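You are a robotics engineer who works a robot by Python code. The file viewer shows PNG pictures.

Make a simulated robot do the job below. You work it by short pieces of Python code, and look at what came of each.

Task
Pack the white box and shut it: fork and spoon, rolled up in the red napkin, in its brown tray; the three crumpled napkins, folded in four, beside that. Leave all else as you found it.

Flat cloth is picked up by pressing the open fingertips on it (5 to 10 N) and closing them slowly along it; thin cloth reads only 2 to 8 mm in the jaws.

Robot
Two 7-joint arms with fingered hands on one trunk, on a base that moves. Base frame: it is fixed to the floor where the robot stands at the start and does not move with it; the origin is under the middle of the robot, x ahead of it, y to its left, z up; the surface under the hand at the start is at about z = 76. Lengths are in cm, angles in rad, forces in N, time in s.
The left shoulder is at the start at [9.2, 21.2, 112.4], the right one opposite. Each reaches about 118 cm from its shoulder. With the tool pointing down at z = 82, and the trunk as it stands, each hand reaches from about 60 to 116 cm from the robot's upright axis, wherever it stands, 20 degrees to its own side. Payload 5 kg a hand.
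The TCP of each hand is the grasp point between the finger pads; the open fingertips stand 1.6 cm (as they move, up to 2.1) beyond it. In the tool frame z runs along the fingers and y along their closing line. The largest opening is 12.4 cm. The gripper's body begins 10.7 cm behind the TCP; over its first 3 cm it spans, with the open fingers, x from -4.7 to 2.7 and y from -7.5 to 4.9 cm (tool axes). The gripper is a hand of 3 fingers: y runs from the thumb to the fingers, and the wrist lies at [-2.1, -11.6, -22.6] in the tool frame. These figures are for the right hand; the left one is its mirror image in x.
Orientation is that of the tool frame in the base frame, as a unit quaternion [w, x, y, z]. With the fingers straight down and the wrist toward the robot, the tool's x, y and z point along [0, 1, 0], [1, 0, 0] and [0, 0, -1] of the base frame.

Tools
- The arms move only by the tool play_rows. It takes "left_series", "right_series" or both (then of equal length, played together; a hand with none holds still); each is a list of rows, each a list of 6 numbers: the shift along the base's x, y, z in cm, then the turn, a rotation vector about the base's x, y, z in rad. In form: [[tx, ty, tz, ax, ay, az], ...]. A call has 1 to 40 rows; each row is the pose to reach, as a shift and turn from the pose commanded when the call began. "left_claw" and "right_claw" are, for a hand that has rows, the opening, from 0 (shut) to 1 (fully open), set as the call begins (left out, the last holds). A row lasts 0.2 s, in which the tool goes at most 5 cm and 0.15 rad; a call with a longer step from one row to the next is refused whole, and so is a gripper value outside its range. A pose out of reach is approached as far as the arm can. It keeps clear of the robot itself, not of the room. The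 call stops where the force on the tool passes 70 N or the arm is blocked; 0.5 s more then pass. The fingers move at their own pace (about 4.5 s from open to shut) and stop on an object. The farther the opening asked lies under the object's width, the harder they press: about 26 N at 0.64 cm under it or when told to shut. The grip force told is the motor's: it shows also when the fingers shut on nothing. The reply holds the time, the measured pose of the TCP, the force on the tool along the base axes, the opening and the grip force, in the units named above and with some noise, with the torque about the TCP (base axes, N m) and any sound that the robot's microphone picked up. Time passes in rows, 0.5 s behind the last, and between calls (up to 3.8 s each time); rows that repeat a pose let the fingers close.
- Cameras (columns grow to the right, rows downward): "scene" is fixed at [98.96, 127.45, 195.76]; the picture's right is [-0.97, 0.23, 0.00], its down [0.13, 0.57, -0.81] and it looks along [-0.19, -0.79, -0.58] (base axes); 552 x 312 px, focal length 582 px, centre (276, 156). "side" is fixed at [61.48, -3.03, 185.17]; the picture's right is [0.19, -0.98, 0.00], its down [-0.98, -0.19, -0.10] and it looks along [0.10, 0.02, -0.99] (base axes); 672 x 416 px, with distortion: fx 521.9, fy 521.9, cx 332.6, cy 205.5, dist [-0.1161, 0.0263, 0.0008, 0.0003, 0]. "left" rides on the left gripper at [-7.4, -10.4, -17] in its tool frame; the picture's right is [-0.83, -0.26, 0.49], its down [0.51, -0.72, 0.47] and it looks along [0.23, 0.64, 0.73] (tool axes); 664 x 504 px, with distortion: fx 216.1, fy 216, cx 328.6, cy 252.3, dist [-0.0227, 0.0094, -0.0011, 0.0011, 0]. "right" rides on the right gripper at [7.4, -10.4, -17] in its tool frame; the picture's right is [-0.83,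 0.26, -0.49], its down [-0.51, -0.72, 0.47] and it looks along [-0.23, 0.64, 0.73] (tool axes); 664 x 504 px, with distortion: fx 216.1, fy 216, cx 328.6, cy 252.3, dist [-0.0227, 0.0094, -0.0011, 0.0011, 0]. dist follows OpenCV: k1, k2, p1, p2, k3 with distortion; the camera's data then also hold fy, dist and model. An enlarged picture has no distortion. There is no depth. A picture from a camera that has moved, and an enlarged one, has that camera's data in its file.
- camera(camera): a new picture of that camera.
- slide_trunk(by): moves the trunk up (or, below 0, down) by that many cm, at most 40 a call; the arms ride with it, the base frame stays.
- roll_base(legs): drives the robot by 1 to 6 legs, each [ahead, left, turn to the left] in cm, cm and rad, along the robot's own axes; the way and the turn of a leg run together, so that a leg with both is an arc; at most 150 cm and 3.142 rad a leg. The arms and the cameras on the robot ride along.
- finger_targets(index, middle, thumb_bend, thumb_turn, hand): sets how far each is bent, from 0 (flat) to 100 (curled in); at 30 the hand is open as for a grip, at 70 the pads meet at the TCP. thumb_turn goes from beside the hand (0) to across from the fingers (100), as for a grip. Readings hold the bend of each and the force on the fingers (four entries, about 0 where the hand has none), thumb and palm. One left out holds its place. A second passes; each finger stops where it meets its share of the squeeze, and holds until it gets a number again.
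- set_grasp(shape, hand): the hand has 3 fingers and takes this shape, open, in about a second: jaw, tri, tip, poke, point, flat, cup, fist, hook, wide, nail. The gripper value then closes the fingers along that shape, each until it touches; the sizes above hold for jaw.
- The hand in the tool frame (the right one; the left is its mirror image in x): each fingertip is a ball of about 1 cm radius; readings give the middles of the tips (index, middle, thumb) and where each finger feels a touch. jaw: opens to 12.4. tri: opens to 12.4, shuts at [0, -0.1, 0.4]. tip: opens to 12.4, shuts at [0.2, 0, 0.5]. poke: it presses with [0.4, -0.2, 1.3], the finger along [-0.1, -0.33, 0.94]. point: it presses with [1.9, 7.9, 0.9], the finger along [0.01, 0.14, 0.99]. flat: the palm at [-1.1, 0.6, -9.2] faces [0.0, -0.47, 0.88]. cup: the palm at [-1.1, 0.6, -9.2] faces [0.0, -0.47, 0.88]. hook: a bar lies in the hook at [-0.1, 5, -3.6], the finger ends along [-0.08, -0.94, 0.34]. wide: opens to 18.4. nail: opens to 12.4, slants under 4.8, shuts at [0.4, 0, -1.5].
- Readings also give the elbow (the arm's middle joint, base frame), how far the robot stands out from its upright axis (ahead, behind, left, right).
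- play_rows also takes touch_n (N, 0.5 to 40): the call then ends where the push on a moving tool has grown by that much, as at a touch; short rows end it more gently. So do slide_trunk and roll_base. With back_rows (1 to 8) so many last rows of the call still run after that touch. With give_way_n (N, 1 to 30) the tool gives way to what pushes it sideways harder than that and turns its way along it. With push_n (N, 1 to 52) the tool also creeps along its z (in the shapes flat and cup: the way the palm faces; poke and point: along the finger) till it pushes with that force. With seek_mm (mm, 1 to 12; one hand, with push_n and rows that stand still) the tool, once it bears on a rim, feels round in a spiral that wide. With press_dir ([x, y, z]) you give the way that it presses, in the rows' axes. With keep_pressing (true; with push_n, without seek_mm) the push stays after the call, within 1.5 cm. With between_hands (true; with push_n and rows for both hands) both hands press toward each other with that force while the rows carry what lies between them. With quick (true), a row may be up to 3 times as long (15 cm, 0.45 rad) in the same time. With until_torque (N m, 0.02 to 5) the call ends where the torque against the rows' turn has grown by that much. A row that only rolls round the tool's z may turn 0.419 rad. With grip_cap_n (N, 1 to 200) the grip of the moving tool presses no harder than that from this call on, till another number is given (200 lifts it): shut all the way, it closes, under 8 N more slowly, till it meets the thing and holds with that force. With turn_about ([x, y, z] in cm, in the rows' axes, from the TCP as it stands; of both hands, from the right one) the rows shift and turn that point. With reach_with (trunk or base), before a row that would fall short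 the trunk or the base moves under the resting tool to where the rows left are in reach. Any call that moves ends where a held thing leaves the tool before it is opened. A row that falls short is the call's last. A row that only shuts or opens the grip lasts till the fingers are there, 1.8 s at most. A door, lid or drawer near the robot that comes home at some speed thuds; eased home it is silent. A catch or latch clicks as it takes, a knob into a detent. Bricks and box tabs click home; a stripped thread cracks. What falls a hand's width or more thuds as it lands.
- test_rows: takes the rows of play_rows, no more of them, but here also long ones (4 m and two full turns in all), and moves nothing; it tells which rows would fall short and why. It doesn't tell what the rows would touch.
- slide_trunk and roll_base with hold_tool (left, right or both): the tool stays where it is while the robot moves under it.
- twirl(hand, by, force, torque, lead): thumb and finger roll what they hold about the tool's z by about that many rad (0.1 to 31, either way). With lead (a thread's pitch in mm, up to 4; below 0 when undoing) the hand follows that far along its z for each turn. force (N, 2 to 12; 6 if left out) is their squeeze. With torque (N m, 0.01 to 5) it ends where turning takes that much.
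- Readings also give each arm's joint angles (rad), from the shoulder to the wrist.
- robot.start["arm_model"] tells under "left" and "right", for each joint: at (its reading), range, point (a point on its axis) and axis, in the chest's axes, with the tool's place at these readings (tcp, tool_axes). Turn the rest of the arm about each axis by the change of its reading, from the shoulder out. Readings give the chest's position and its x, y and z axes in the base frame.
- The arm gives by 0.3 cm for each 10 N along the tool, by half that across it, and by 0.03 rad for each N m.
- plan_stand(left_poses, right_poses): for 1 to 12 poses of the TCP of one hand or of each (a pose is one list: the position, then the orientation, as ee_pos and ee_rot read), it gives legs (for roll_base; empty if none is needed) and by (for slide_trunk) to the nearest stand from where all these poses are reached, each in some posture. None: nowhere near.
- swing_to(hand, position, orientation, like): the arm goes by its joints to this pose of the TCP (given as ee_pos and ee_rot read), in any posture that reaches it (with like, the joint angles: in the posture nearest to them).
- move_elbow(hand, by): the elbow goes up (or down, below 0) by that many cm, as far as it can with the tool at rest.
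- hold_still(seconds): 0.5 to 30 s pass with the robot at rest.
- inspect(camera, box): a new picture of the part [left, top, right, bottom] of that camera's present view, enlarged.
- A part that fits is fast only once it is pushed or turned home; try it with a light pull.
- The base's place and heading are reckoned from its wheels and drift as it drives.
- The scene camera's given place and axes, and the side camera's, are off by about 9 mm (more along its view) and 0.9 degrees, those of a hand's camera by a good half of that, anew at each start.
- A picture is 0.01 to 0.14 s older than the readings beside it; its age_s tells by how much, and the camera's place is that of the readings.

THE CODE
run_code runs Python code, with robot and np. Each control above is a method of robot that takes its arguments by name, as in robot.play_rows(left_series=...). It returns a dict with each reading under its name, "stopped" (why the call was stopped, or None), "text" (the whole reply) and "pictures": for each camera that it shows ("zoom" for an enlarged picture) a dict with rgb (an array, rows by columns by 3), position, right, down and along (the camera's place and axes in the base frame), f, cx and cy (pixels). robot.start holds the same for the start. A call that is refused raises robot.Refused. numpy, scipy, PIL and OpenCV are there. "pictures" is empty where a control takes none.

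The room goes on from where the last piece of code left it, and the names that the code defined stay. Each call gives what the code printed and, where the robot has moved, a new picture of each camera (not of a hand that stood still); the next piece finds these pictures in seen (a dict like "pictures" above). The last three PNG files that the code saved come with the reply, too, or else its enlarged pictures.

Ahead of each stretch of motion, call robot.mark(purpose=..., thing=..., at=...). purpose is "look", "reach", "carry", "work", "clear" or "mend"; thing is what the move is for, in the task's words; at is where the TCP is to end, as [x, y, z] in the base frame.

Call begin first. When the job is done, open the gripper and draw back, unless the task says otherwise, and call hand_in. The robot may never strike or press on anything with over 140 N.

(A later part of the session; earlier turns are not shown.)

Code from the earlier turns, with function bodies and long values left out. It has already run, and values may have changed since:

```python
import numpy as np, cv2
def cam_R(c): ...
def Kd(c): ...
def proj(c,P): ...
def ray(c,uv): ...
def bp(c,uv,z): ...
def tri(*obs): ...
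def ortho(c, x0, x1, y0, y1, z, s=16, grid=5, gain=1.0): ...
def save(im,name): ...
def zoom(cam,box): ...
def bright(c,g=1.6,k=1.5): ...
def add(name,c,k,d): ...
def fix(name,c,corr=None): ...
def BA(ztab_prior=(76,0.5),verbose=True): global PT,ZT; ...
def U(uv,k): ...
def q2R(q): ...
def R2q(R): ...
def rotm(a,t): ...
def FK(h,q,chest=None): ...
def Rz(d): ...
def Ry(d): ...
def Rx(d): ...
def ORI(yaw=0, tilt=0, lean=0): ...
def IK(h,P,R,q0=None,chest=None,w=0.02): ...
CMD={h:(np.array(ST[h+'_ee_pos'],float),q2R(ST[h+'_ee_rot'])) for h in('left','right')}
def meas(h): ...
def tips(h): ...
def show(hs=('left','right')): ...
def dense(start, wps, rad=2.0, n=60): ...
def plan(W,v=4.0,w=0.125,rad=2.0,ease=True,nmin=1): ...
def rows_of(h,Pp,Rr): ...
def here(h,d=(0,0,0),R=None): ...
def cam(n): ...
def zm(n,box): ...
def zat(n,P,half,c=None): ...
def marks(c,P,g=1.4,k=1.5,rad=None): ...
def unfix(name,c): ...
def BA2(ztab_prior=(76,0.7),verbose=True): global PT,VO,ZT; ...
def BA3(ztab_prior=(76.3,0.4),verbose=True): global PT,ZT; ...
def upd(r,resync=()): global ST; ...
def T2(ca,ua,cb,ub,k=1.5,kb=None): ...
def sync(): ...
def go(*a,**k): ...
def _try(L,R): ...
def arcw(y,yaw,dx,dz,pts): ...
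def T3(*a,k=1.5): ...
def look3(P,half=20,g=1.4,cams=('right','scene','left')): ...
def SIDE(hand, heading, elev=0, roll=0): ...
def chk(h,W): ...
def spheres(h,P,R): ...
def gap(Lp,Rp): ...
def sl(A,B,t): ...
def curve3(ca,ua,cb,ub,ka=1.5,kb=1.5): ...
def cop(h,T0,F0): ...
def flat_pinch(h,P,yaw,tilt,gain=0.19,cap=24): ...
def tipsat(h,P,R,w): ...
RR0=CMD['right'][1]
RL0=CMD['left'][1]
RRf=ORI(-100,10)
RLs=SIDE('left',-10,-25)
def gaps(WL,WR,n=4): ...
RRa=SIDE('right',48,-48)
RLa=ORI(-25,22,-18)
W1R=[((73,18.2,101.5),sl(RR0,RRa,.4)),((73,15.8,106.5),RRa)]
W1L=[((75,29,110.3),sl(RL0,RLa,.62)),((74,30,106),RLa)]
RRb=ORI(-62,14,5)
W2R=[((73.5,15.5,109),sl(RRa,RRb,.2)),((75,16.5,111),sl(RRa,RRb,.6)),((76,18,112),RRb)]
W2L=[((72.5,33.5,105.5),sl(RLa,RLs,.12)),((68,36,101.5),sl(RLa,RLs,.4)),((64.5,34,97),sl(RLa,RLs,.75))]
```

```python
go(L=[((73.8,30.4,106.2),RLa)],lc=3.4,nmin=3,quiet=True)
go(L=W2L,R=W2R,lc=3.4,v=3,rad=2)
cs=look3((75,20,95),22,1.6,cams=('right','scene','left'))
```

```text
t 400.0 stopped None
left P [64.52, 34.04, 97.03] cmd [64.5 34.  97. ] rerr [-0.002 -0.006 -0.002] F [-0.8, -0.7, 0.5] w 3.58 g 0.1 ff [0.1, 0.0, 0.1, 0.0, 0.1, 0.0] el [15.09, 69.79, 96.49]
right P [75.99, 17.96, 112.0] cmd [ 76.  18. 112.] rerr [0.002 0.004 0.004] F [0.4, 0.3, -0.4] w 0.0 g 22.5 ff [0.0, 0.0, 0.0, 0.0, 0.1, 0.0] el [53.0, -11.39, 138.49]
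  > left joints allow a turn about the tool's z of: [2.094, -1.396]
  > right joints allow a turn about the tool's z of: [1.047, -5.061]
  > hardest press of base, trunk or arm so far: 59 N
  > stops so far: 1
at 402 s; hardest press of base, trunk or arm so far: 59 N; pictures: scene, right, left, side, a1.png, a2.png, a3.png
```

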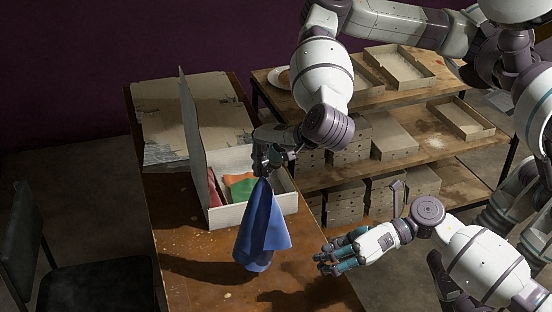

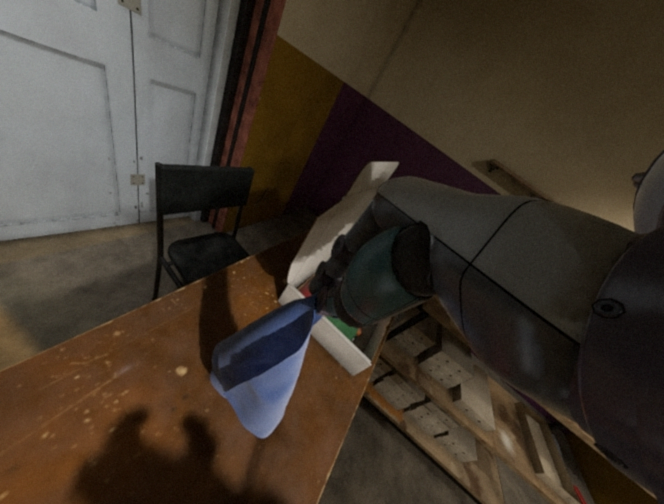

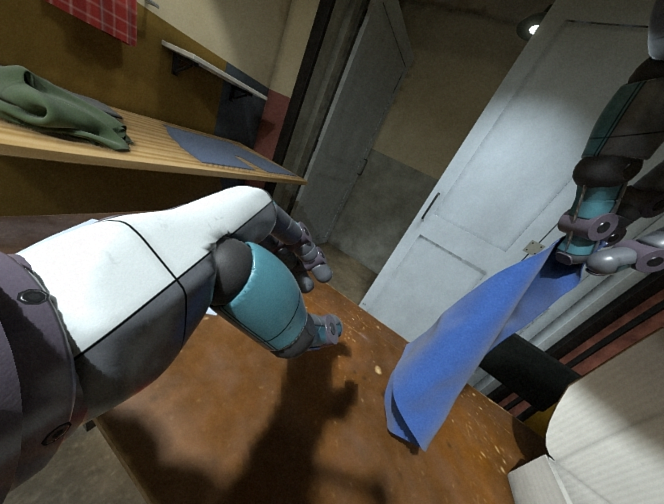

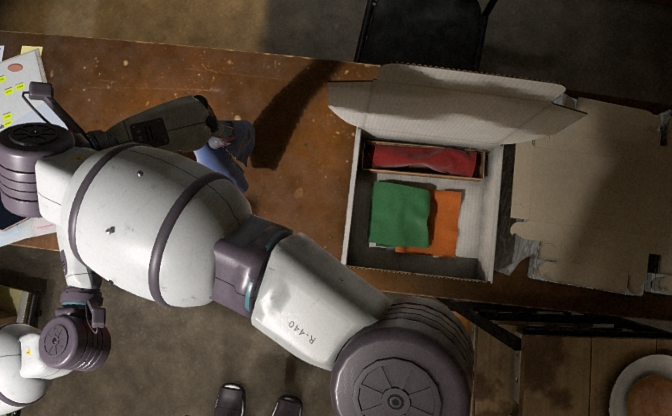

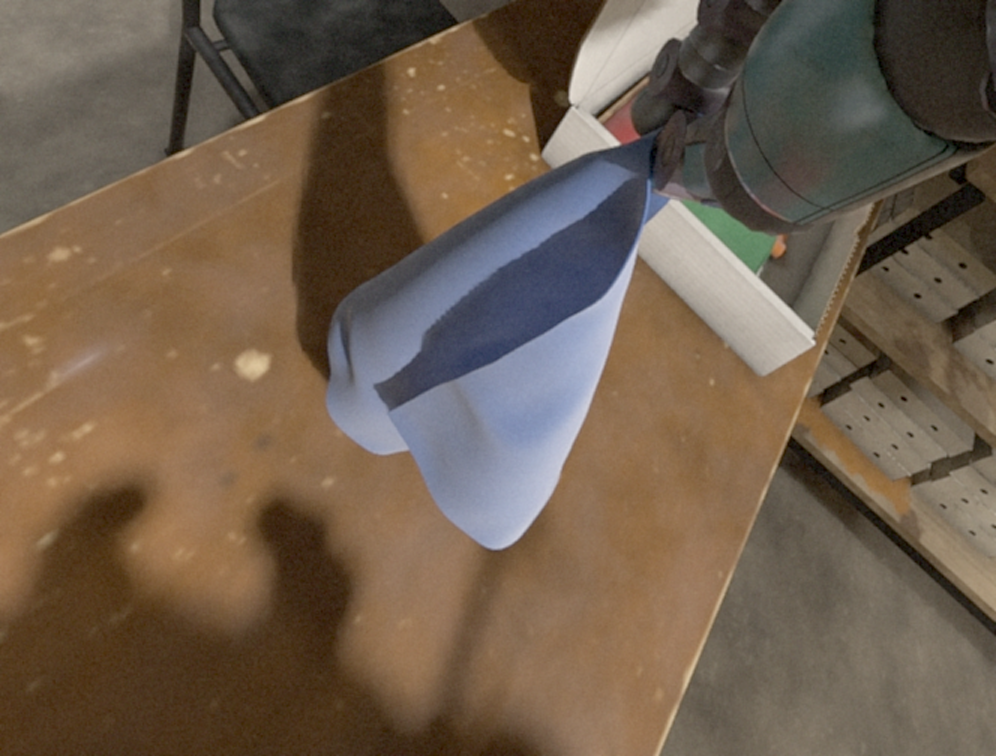

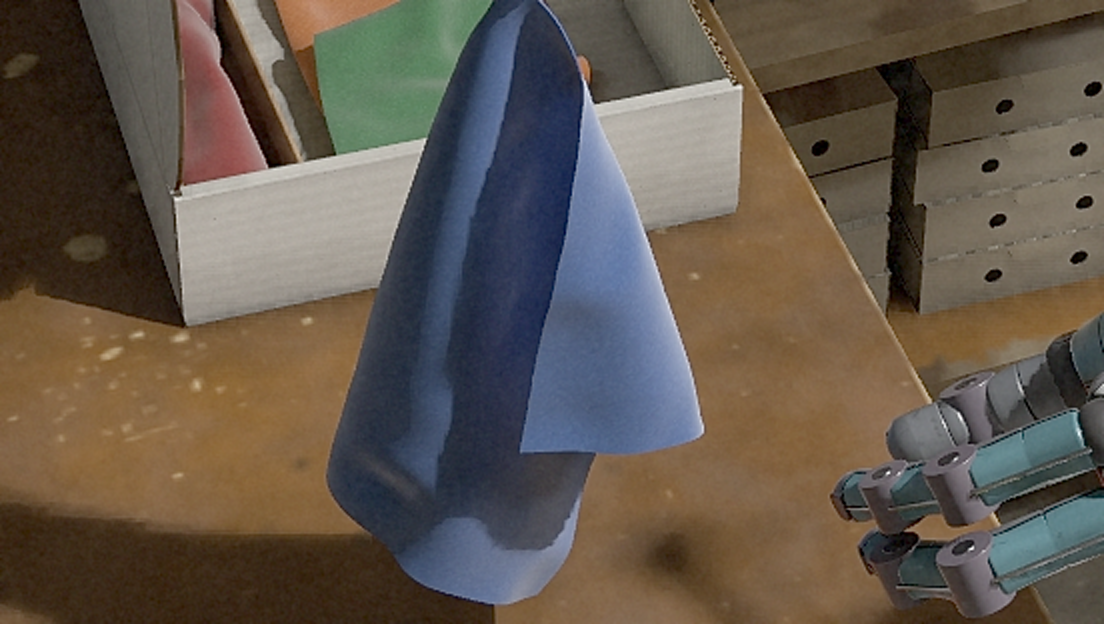

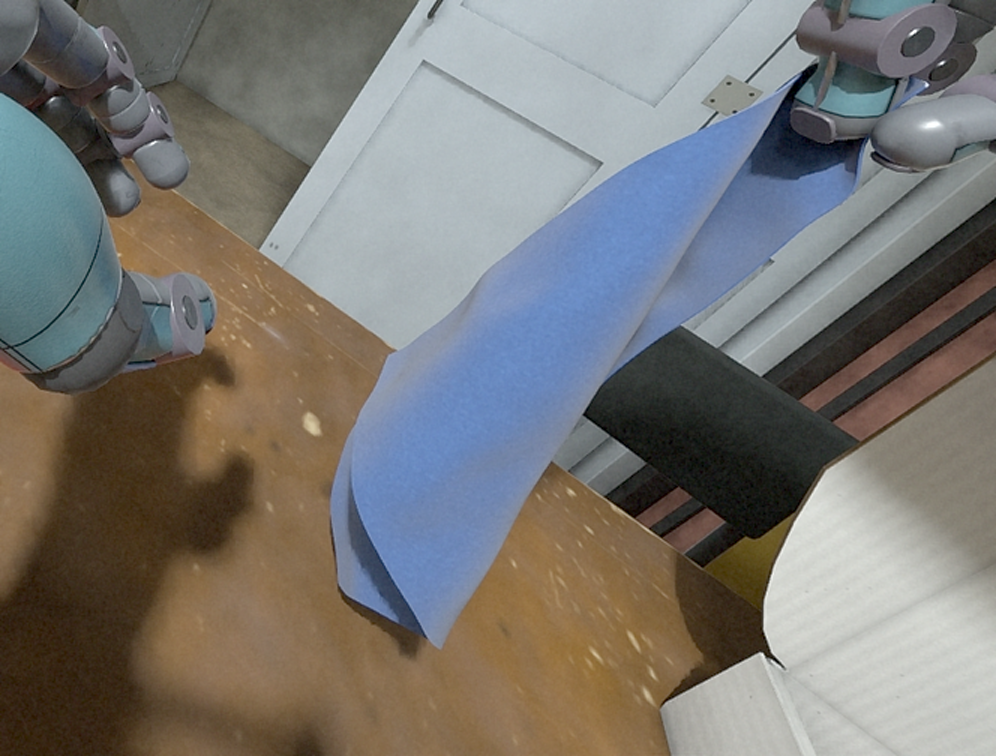

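```python
cr,csn,cl=cs
print(tri((cr,U((389,409),1.5)),(csn,U((520,452),2))),tri((cr,U((389,409),1.5)),(csn,U((520,452),2)),(cl,U((390,353),1.5))))
print('bottom');Eb=curve3(cr,[(389,409),(400,432),(415,462),(435,500),(465,532),(497,549)],cl,[(390,353),(375,385),(357,425),(352,475),(365,530),(400,590),(440,648)])
print('vertical');Ev=curve3(cr,[(389,409),(450,381),(520,347),(590,307),(615,278),(645,205)],csn,[(520,452),(535,370),(555,270),(575,170),(583,90),(570,45),(540,5)],1.5,2)
print('fold',tri((cr,U((497,549),1.5)),(csn,U((700,435),2)),(cl,U((440,648),1.5))))
a=zat('scene',(76,20,88),14);save(bright(a,1.9,2),'a1.png')
a=zat('side',(76,20,92),12);save(bright(a,1.9,1.5),'a2.png')
```

```text
(array([77.38, 23.08, 90.92]), [array([0.5, 4.1]), array([-3., -1.])]) (array([77.37, 23.33, 90.97]), [array([-2.6,  6.9]), array([-2.2,  0.7]), array([4.7, 1.2])])
bottom
(389, 409) [78.68 20.12 80.85] [355. 488.] 0.1
(400, 432) [77.14 20.78 82.53] [354. 483.] 0.0
(415, 462) [75.31 21.53 84.49] [352. 476.] 0.1
(435, 500) [73.27 22.49 87.2 ] [353. 460.] 0.0
(465, 532) [71.29 22.49 88.11] [353. 478.] 0.1
(497, 549) [69.75 21.98 88.58] [360. 507.] 0.0
vertical
(389, 409) [76.66 25.51 99.85] [545. 322.] 0.0
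(450, 381) [ 75.89  24.04 101.34] [556. 264.] 0.0
(520, 347) [ 75.    22.74 104.04] [572. 185.] 0.0
(590, 307) [ 74.3   21.11 106.08] [581. 114.] 0.1
(615, 278) [ 74.37  20.93 107.96] [578.  73.] 0.1
(645, 205) [ 75.3   19.79 110.02] [547.  15.] 0.2
fold (array([68.88, 19.24, 86.45]), [array([ 26.8, -19. ]), array([-2.6, -1.8]), array([-36.9, -30.2])])
at 403 s; hardest press of base, trunk or arm so far: 59 N; pictures: a1.png, a2.png
```

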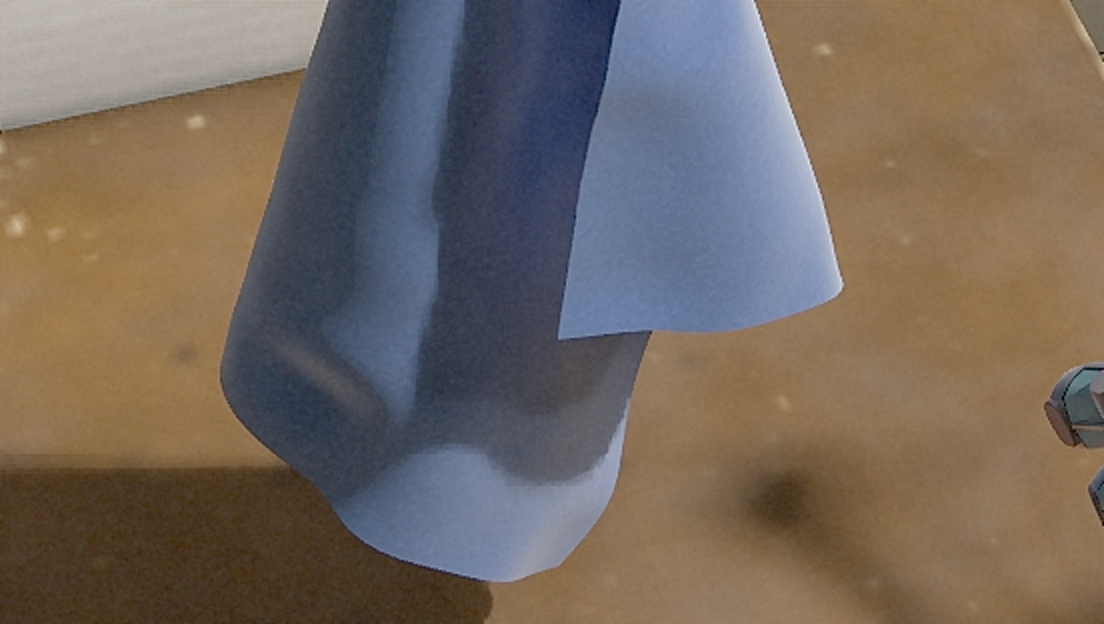

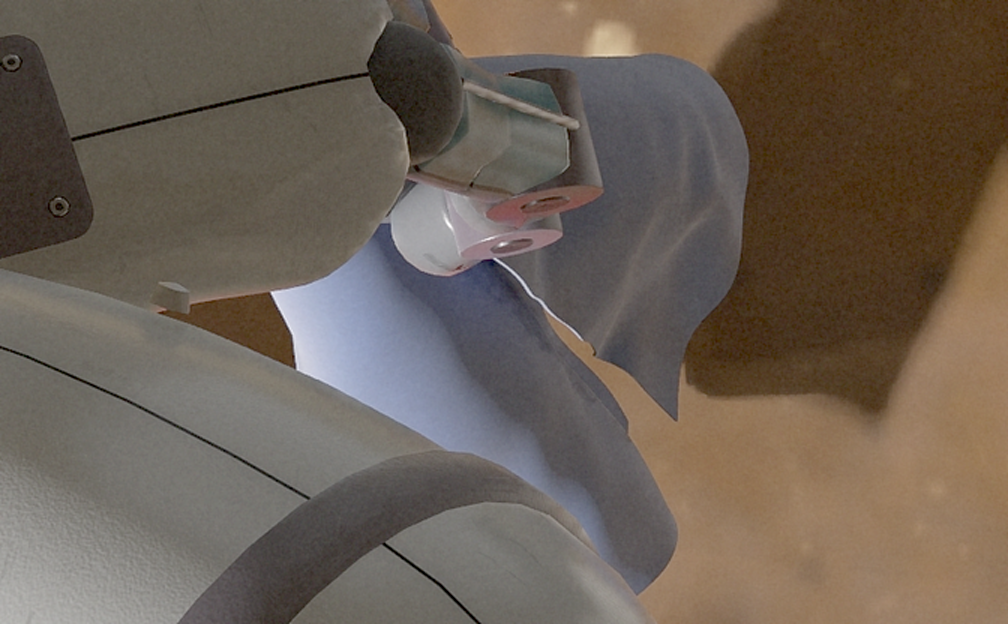

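```python
RLs=SIDE('left',-18,-25)
WR=[((76,20,112),ORI(-15,14,5)),((76,23,112),ORI(38,14,5)),((76,26,112),ORI(92,14,5))]
RL0=CMD['left'][1]
WL=[((63.5,32,96),sl(RL0,RLs,.33)),((63.3,29,95.3),sl(RL0,RLs,.66)),((64.3,25.3,95),RLs)]
print(gaps(WL,WR,2));chk('right',WR);chk('left',WL);go(L=WL,R=WR,test=True)
```

```text
[(15.5, 24.1), (15.8, 23.6), (16.8, 22.5), (17.4, 21.8), (17.5, 21.0), (17.2, 20.6)]
right [ 76  20 112] [ 2.35  0.34 -1.84  1.88  0.93 -1.47  1.9 ] 0.0 [[51.0, -22.0, 140.0], [59.0, 20.0, 131.0]]
right [ 76  23 112] [ 2.29  0.54 -1.82  1.83  1.15 -0.69  0.95] 0.0 [[48.0, -31.0, 137.0], [65.0, 10.0, 131.0]]
right [ 76  26 112] [ 2.08  0.39 -1.57  1.34  2.31 -0.99 -0.83] 0.0 [[52.0, -24.0, 129.0], [81.0, 10.0, 131.0]]
left [63.5 32.  96. ] [ 0.62  0.82 -0.67  2.41 -0.44 -1.42  2.34] 0.0 [[15.0, 66.0, 93.0], [39.0, 30.0, 103.0]]
left [63.3 29.  95.3] [ 0.63  0.68 -0.71  2.39 -0.52 -1.52  2.36] 0.0 [[16.0, 61.0, 89.0], [39.0, 26.0, 103.0]]
left [64.3 25.3 95. ] [ 0.67  0.54 -0.75  2.34 -0.59 -1.61  2.38] 0.0 [[19.0, 55.0, 85.0], [40.0, 21.0, 103.0]]
23 rows: every row is in reach
left fingertips at the last pose, as now bent (base frame): [[65.9, 27.5, 95.5], [64.9, 27.9, 93.3], [63.7, 22.5, 94.8]]
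right fingertips at the last pose, as now bent (base frame): [[74.9, 26.5, 111.7], [77.5, 26.2, 111.5], [76.0, 25.3, 111.4]]
at 403 s; hardest press of base, trunk or arm so far: 59 N; pictures: scene, side
```

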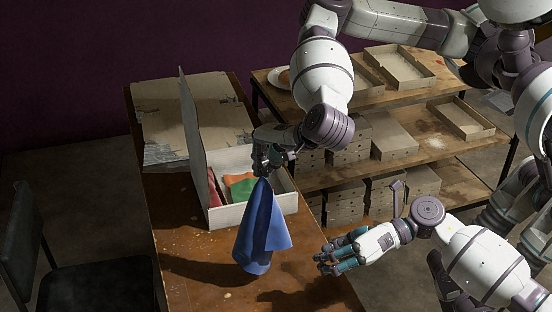

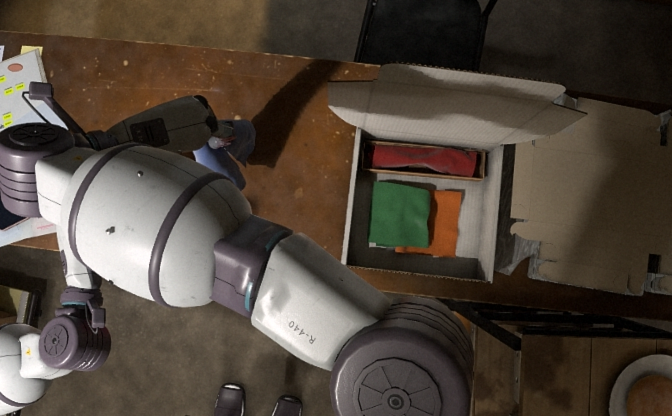

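```python
RLs=SIDE('left',-22,-25)
WR=[((76,20,112),ORI(-15,14,5)),((76,23,112),ORI(36,14,5)),((76,26,112),ORI(86,14,5))]
WL=[((63.8,32,96),sl(RL0,RLs,.33)),((63.8,29,95.3),sl(RL0,RLs,.66)),((65,25.3,95),RLs)]
robot.mark(purpose='reach',thing='blue napkin second corner',at=[65,25.3,95])
go(L=WL,R=WR,lc=3.0,v=3,w=0.135,rad=2)
cs=look3((73,23,92),12,1.7,cams=('right','scene','left'))
```

```text
t 407.6 stopped None
left P [64.99, 25.27, 95.0] cmd [65.  25.3 95. ] rerr [ 0.002  0.005 -0.004] F [-1.2, -0.3, 0.4] w 3.1 g 0.1 ff [0.0, 0.0, 0.0, 0.0, 0.1, 0.0] el [18.41, 56.99, 86.11]
right P [76.01, 26.07, 112.08] cmd [ 76.  26. 112.] rerr [ 0.003 -0.006 -0.002] F [0.1, 0.4, -0.7] w 0.0 g 21.7 ff [0.0, 0.0, 0.0, 0.0, 0.0, 0.0] el [51.8, -25.8, 127.92]
  > left joints allow a turn about the tool's z of: [3.491, -1.222]
  > right joints allow a turn about the tool's z of: [3.84, -2.269]
  > hardest press of base, trunk or arm so far: 59 N
  > stops so far: 1
at 409 s; hardest press of base, trunk or arm so far: 59 N; pictures: scene, right, left, side, a1.png, a2.png, a3.png
```

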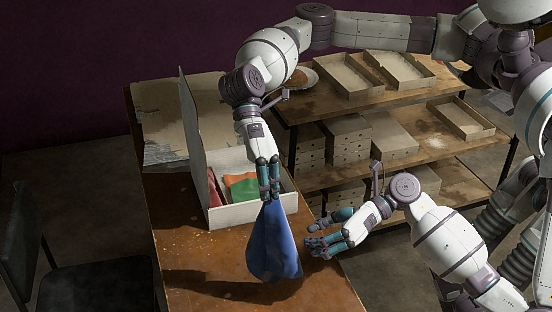

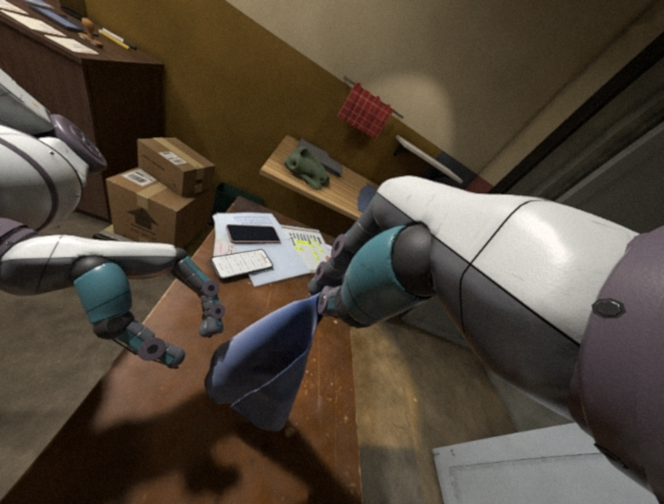

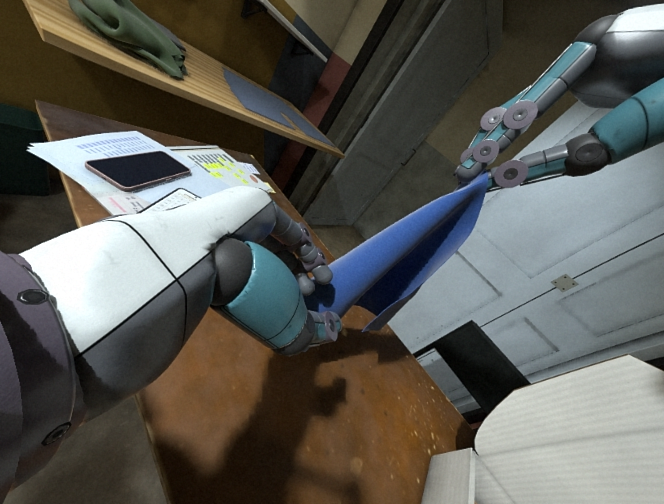

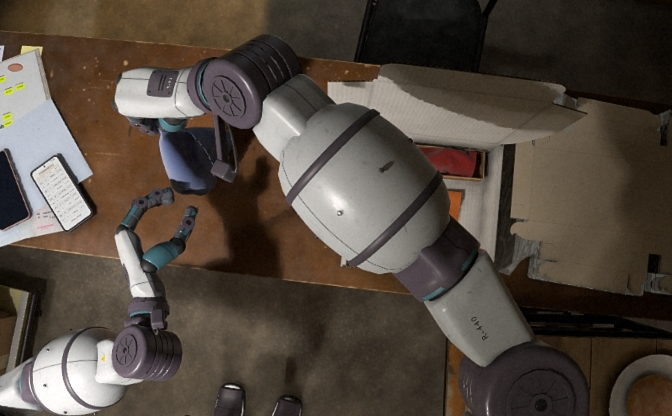

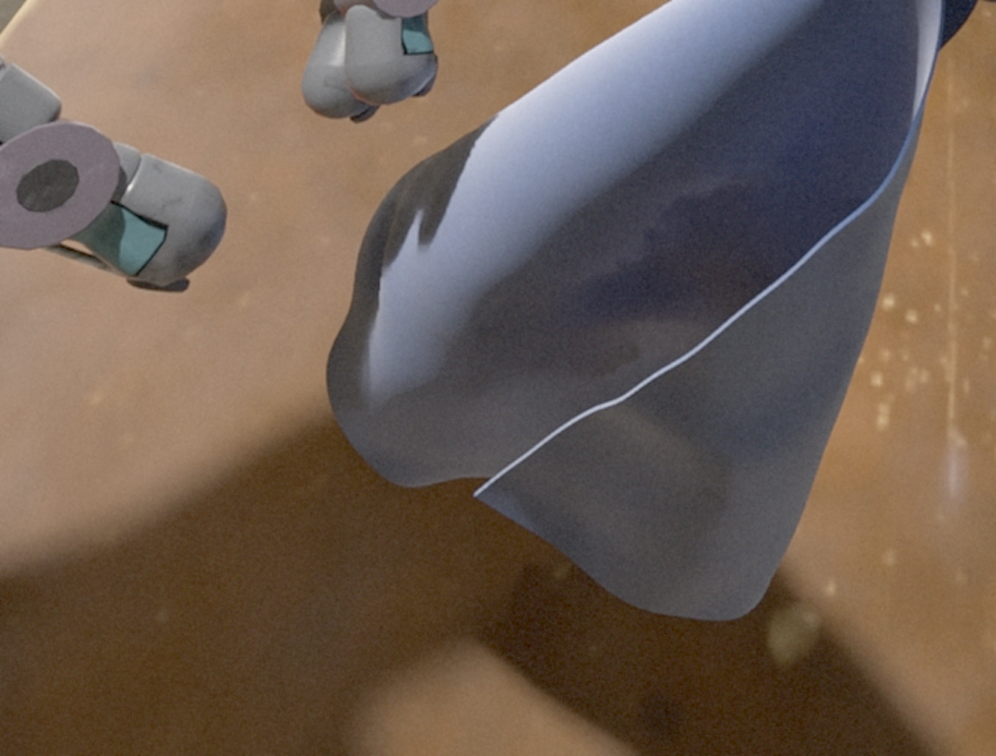

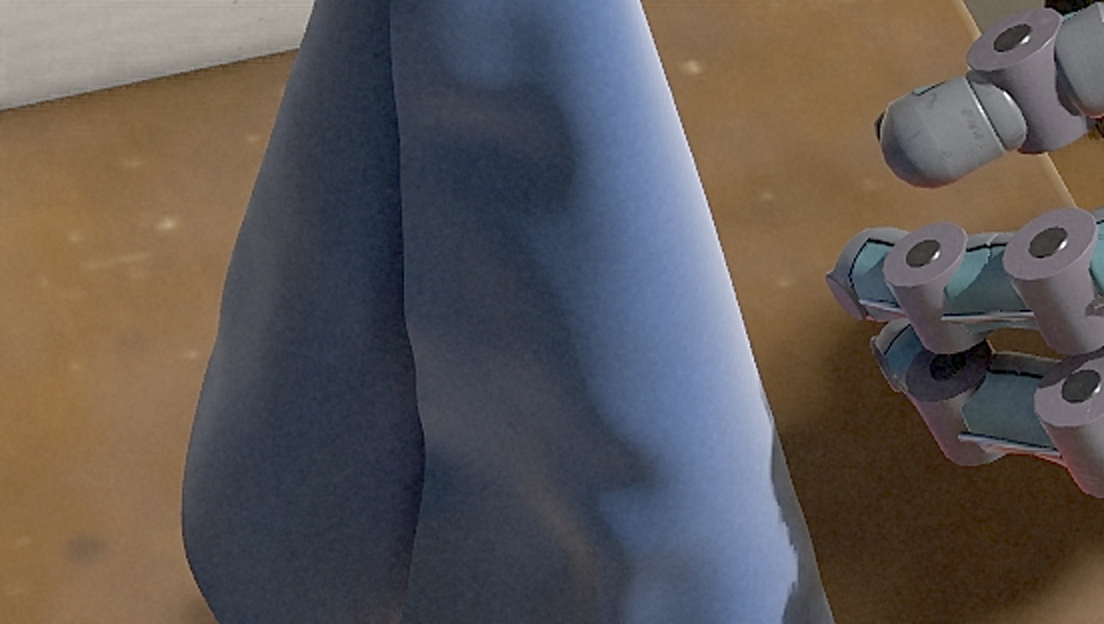

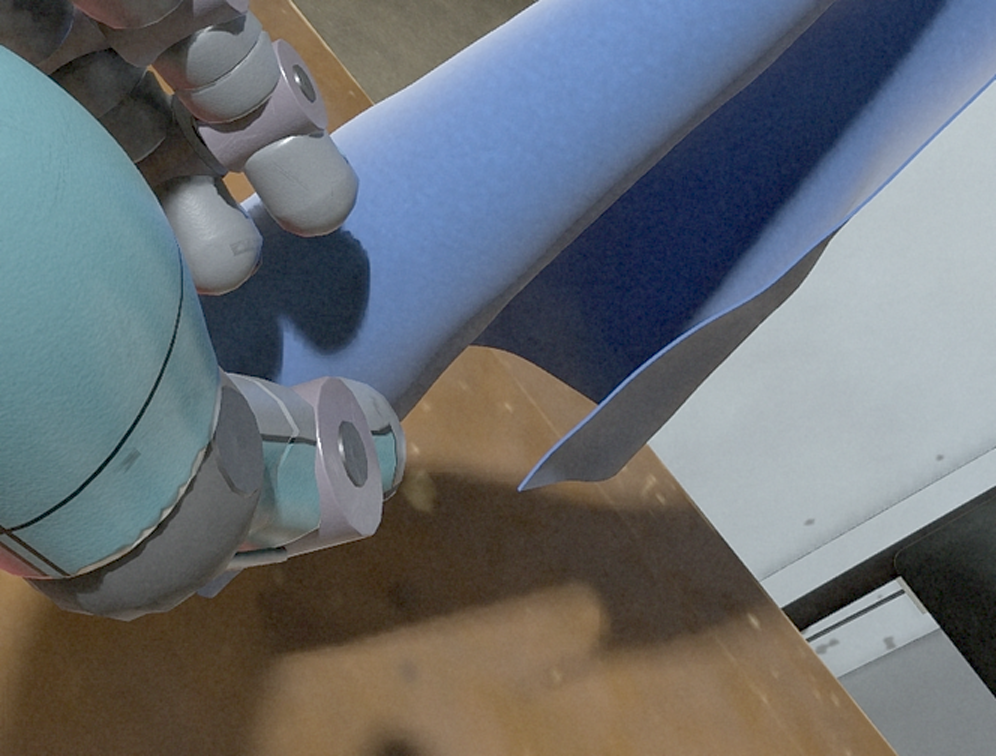

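```python
cr,csn,cl=cs
print(tri((cr,U((476,494),1.5)),(cl,U((520,490),1.5))))
print('vertical');Ev=curve3(cr,[(476,494),(520,459),(570,422),(620,399),(690,354),(760,295)],cl,[(520,490),(555,445),(598,404),(640,367),(690,328),(770,285),(840,226),(996,78)])
print('bottom');Eb=curve3(cr,[(476,494),(510,517),(550,543),(600,585),(640,610),(700,619),(745,616)],cl,[(520,490),(545,485),(575,481),(605,481),(630,465),(650,440)])
```

```text
(array([73.52, 20.89, 90.21]), [array([-4. ,  6.7]), array([-1.8, -6. ])])
vertical
(476, 494) [73.47 20.89 91.1 ] [540. 465.] 0.1
(520, 459) [73.88 21.2  93.25] [598. 404.] 0.1
(570, 422) [74.26 21.32 96.06] [684. 332.] 0.1
(620, 399) [74.63 21.08 98.93] [792. 266.] 0.2
(690, 354) [ 75.2   21.31 101.48] [885. 183.] 0.2
(760, 295) [ 75.56  21.6  104.11] [984.  90.] 0.0
bottom
(476, 494) [73.09 20.   94.36] [650. 440.] 3.7
(510, 517) [74.04 19.96 93.75] [650. 440.] 2.3
(550, 543) [75.19 19.9  93.  ] [650. 440.] 0.8
(600, 585) [76.89 19.76 91.49] [641. 451.] 0.1
(640, 610) [79.36 20.68 85.77] [529. 488.] 0.1
(700, 619) [79.85 19.85 90.06] [650. 440.] 1.7
(745, 616) [81.16 20.05 89.32] [650. 440.] 9.6
at 409 s; hardest press of base, trunk or arm so far: 59 N; pictures: none, as the robot has not moved
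```

```python
T1=np.array([73.52,20.89,90.21])
o=np.array(cr['position']);e2=np.array([.125,.085,.988]);e2/=np.linalg.norm(e2)
for u in [(476,494),(510,517),(550,543),(600,585),(640,610),(700,619),(745,616)]:
    d=ray(cr,U(u,1.5))[0];t=(T1-o)@e2/(d@e2);P=o+t*d;print(u,P.round(2),((proj(cl,P)[0]+.5)*1.5).round())
csd=zat('side',(73,22,91),9);save(marks(csd,[T1],1.9,1.5),'a1.png')
print(cr['position'],cl['position'])
```

```text
(476, 494) [73.57 21.12 90.18] [513. 473.]
(510, 517) [74.55 20.88 90.08] [536. 470.]
(550, 543) [75.71 20.62 89.96] [561. 466.]
(600, 585) [77.24 20.12 89.81] [596. 466.]
(640, 610) [78.42 19.87 89.68] [618. 461.]
(700, 619) [80.04 20.03 89.46] [635. 441.]
(745, 616) [81.24 20.35 89.28] [641. 422.]
[ 69.61085321  12.35570446 126.10270312] [ 49.61399266  20.30079145 109.21907522]
at 410 s; hardest press of base, trunk or arm so far: 59 N; pictures: a1.png
```

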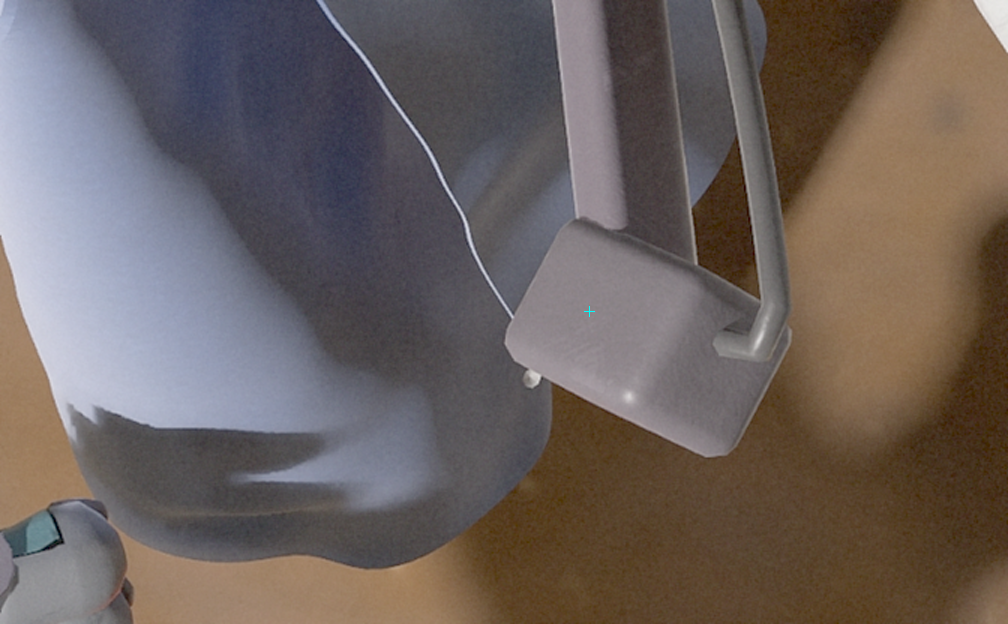

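```python
Rq=SIDE('left',-5,-16)
e1=np.array([.97,-.23,-.1])
Pq=T1+1.6*e1+1.6*e2-0.35*Rq[:,2]+0.2*Rq[:,0];print(Pq)
W=[(Pq-6.5*Rq[:,2]+[0,.3,0],sl(RLs,Rq,.8)),(Pq-2.5*Rq[:,2],Rq),(Pq,Rq)]
chk('left',W);go(L=W,test=True);print(gap(W[-1],CMD['right']))
robot.mark(purpose='reach',thing='blue napkin second corner',at=Pq.round(1).tolist())
go(L=W,lc=2.7,v=2,rad=1.5)
cs=look3(Pq,6,1.8,cams=('right','side','left'))
```

```text
[74.88202165 20.69219595 91.53581648]
left [68.7 21.5 93.3] [ 0.72  0.36 -0.82  2.12 -0.84 -1.64  2.52] 0.0 [[22.0, 47.0, 83.0], [45.0, 13.0, 98.0]]
left [72.5 20.9 92.2] [ 0.77  0.3  -0.82  1.99 -0.87 -1.62  2.59] 0.0 [[24.0, 45.0, 83.0], [49.0, 11.0, 96.0]]
left [74.9 20.7 91.5] [ 0.8   0.29 -0.81  1.93 -0.86 -1.59  2.6 ] 0.0 [[25.0, 44.0, 83.0], [52.0, 11.0, 96.0]]
5 rows: every row is in reach
left fingertips at the last pose, as now bent (base frame): [[75.8, 23.1, 92.1], [75.1, 23.1, 89.8], [75.0, 18.2, 91.4]]
(np.float64(16.0), 3, 7)
t 412.1 stopped None
left P [74.9, 20.66, 91.51] cmd [74.88 20.69 91.54] rerr [-0.003 -0.005  0.005] F [-1.4, -0.3, 0.3] w 2.82 g 0.1 ff [0.0, 0.0, 0.1, 0.0, 0.0, 0.0] el [24.6, 43.61, 82.68]
  > left joints allow a turn about the tool's z of: [6.283, -1.745]
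  > hardest press of base, trunk or arm so far: 59 N
  > stops so far: 1
at 414 s; hardest press of base, trunk or arm so far: 59 N; pictures: scene, left, side, a1.png, a2.png, a3.png
```

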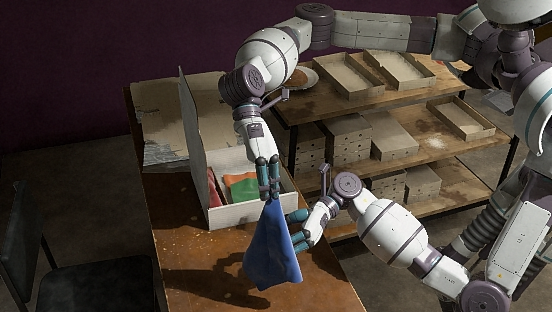

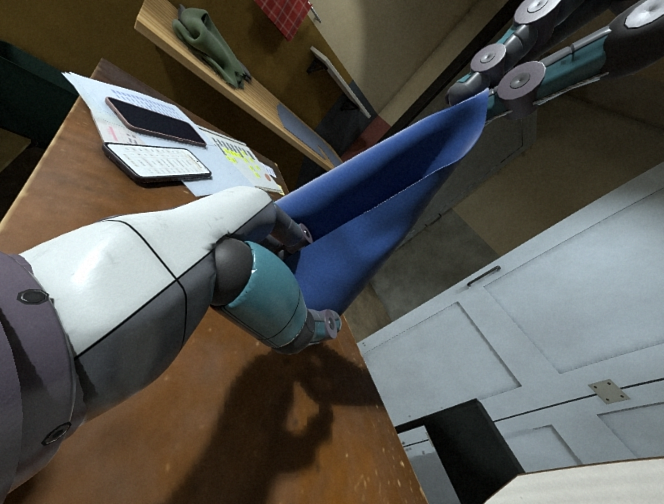

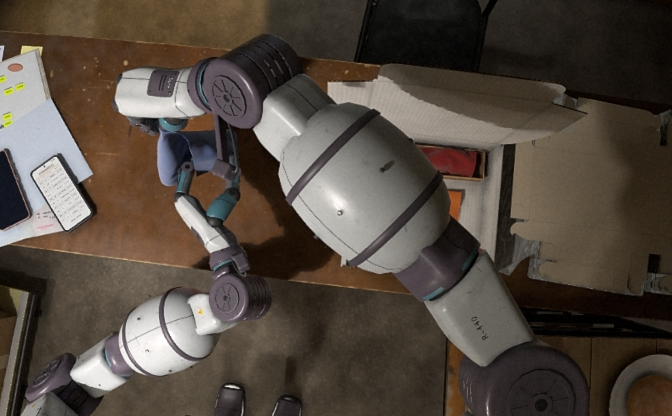

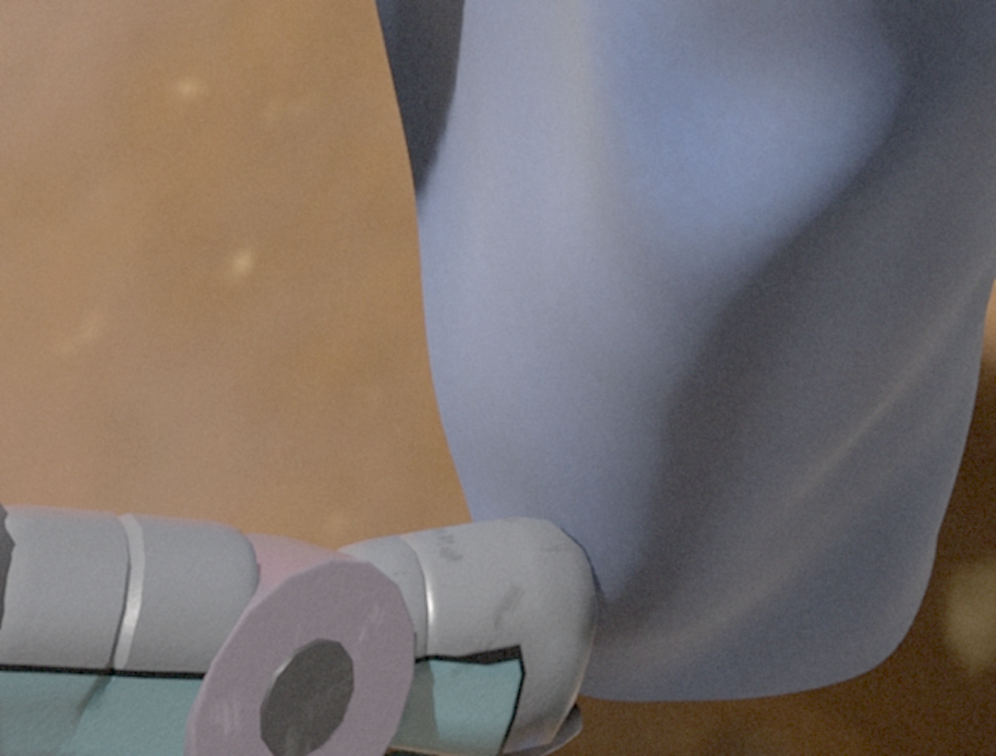

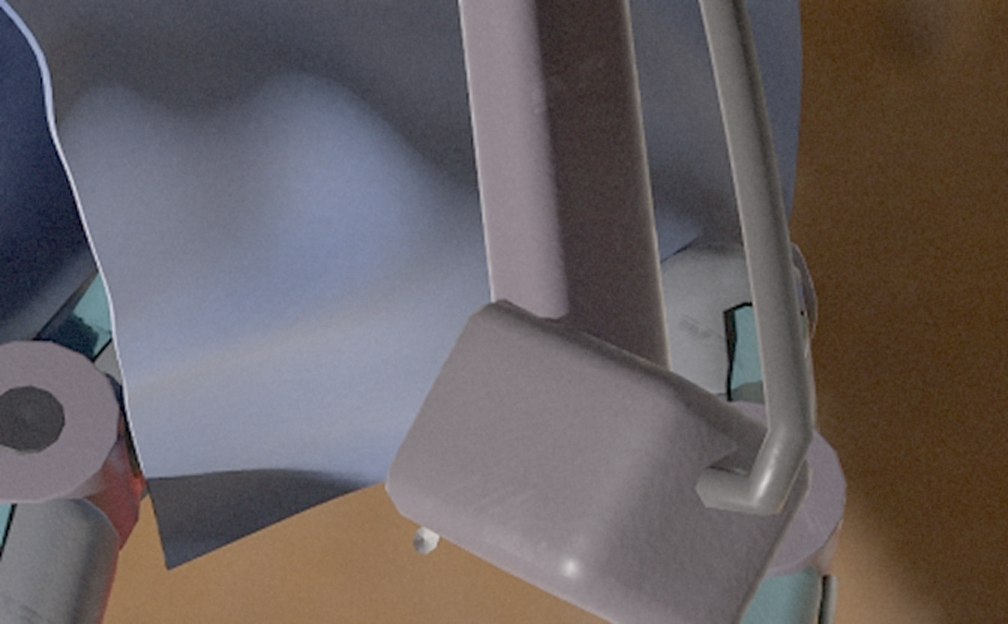

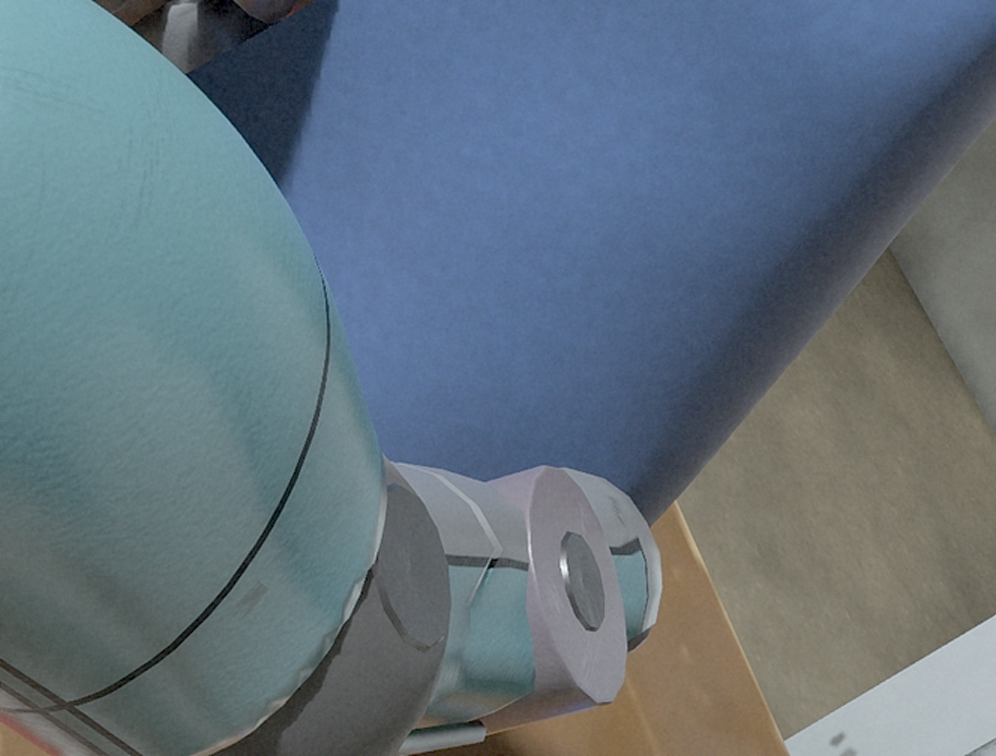

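```python
csd=cs[1]
cs=look3((75,23,91),9,1.8,cams=('right','scene','left'))
print(tips('left').round(2))
```

```text
[[75.81 22.88 92.13]
 [75.21 23.09 89.82]
 [75.   18.16 91.39]]
at 420 s; hardest press of base, trunk or arm so far: 59 N; pictures: a1.png, a2.png, a3.png
```

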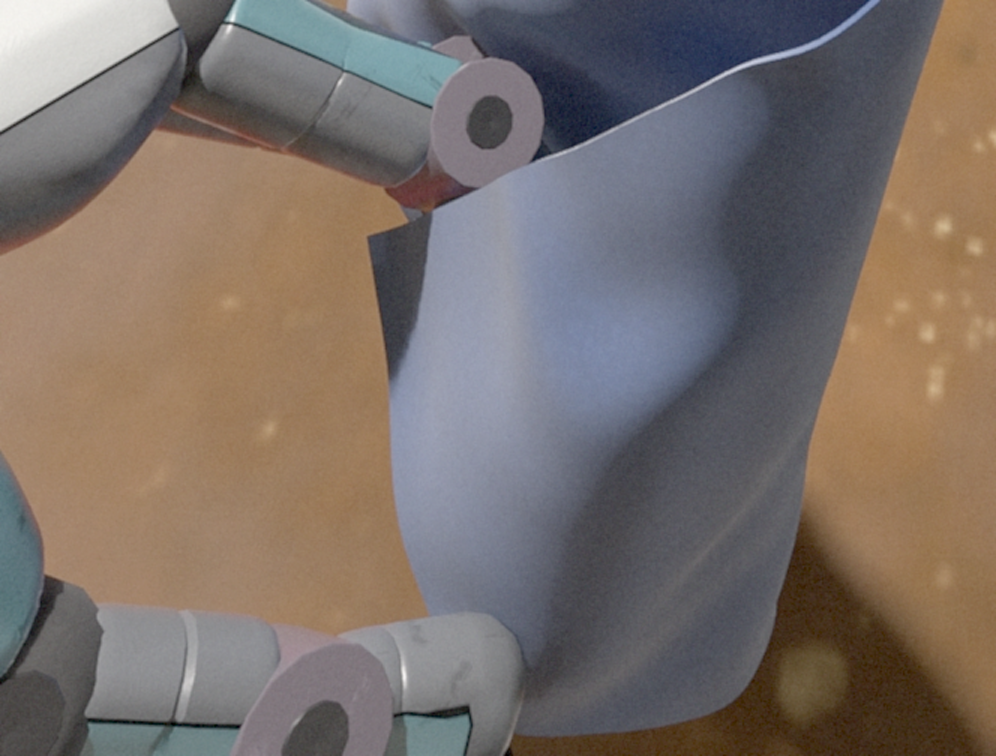

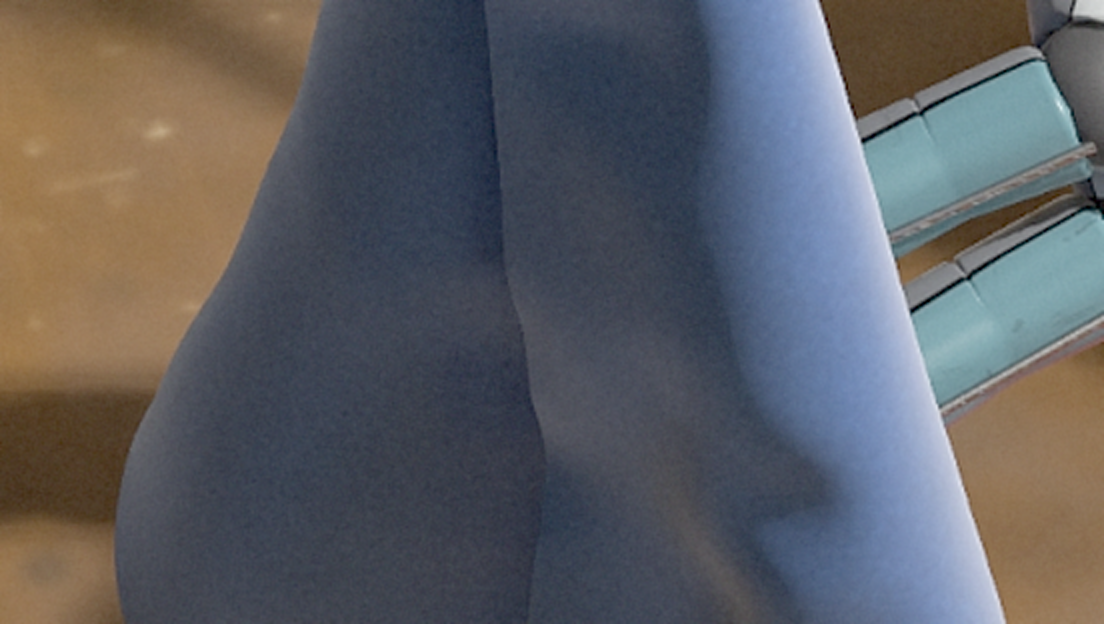

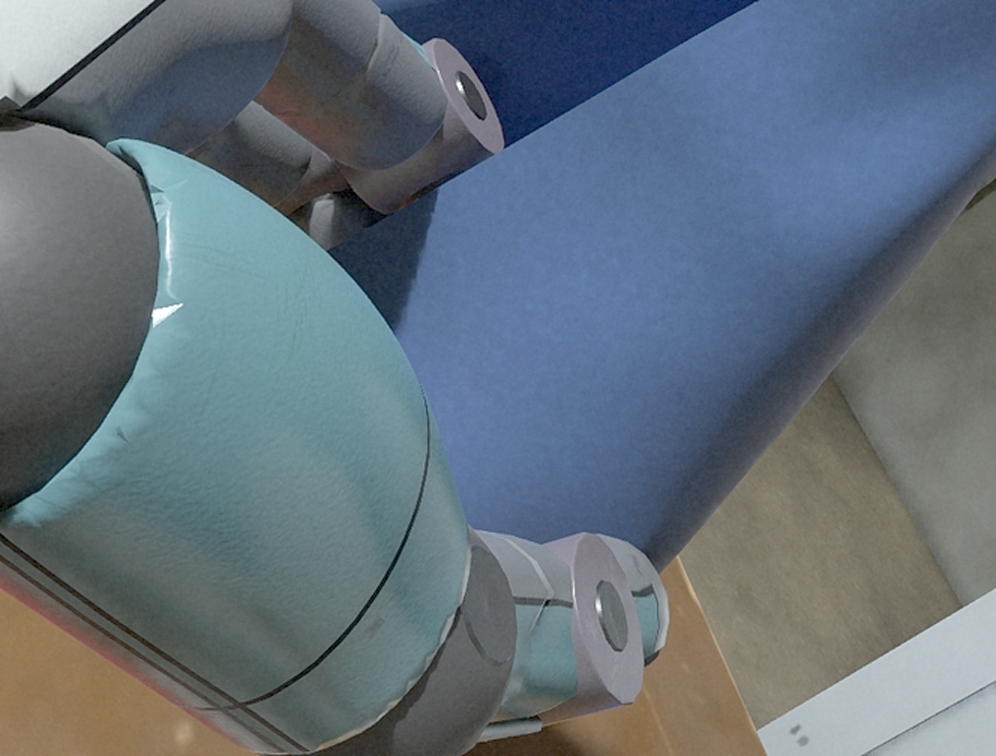

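```python
cr=cs[0];cl=cs[2]
T2,res=tri((cr,U((368,237),1.5)),(csd,U((168,568),1.5)));print(T2,res)
print('vert');curve3(cr,[(368,237),(430,211),(520,168),(600,137),(700,87)],cl,[(330,250),(440,186),(505,148),(630,73),(760,0)])
print('bottom');curve3(cr,[(368,237),(378,300),(388,370),(390,420)],csd,[(168,568),(230,543),(300,512),(385,484)])
print('old T',T1, proj(cr,T1)*1.5)
o=np.array(cr['position'])
for u in [(368,237),(378,300),(388,370),(392,470),(402,550),(430,612),(520,735),(650,728),(740,695),(775,610)]:
    d=ray(cr,U(u,1.5))[0];t=(90.0-o[2])/d[2];P=o+t*d;print(u,P.round(2))
```

```text
[71.54 25.21 88.69] [array([-9.3,  4. ]), array([ -6.4, -12.7])]
vert
(368, 237) [71.51 24.65 91.19] [330. 250.] 6.4
(430, 211) [72.48 25.75 90.17] [330. 250.] 5.7
(520, 168) [74.1  27.65 88.47] [330. 250.] 3.1
(600, 137) [75.81 29.56 86.69] [330. 250.] 3.1
(700, 87) [77.73 31.12 87.12] [393. 213.] 0.1
bottom
(368, 237) [71.54 25.21 88.69] [168. 568.] 10.1
(378, 300) [74.46 33.73 59.28] [168. 568.] 4.3
(388, 370) [ 82.34  52.51 -10.71] [232. 542.] 0.2
(390, 420) [79.23 37.77 33.08] [364. 491.] 0.2
old T [73.52 20.89 90.21] [[368.41373812 503.2816815 ]]
(368, 237) [71.68 24.93 90.  ]
(378, 300) [72.32 23.97 90.  ]
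(388, 370) [72.99 22.93 90.  ]
(392, 470) [73.72 21.5  90.  ]
(402, 550) [74.38 20.43 90.  ]
(430, 612) [75.21 19.71 90.  ]
(520, 735) [77.35 18.43 90.  ]
(650, 728) [79.56 18.91 90.  ]
(740, 695) [81.06 19.64 90.  ]
(775, 610) [81.4  20.96 90.  ]
at 420 s; hardest press of base, trunk or arm so far: 59 N; pictures: none, as the robot has not moved
```

```python
Rq=SIDE('left',0,-16)
go(L=[((73.3,20.9,91.7),Rq)],lc=1.5,v=0.6)
cs=look3((73.5,22,91),7,1.8,cams=('right','side','left'))
print(tips('left').round(2))
```

```text
t 424.7 stopped None
left P [73.27, 20.95, 91.72] cmd [73.3 20.9 91.7] rerr [ 0.    -0.001  0.003] F [-1.2, -0.1, 0.4] w 1.34 g 8.6 ff [0.0, 0.0, 0.0, 0.0, 0.0, 0.0] el [23.69, 41.31, 81.9]
  > left joints allow a turn about the tool's z of: [6.283, -1.571]
  > hardest press of base, trunk or arm so far: 59 N
  > stops so far: 1
[[73.79 21.99 92.42]
 [73.01 22.16 90.1 ]
 [73.2  20.26 91.74]]
at 427 s; hardest press of base, trunk or arm so far: 59 N; pictures: scene, left, side, a1.png, a2.png, a3.png
```

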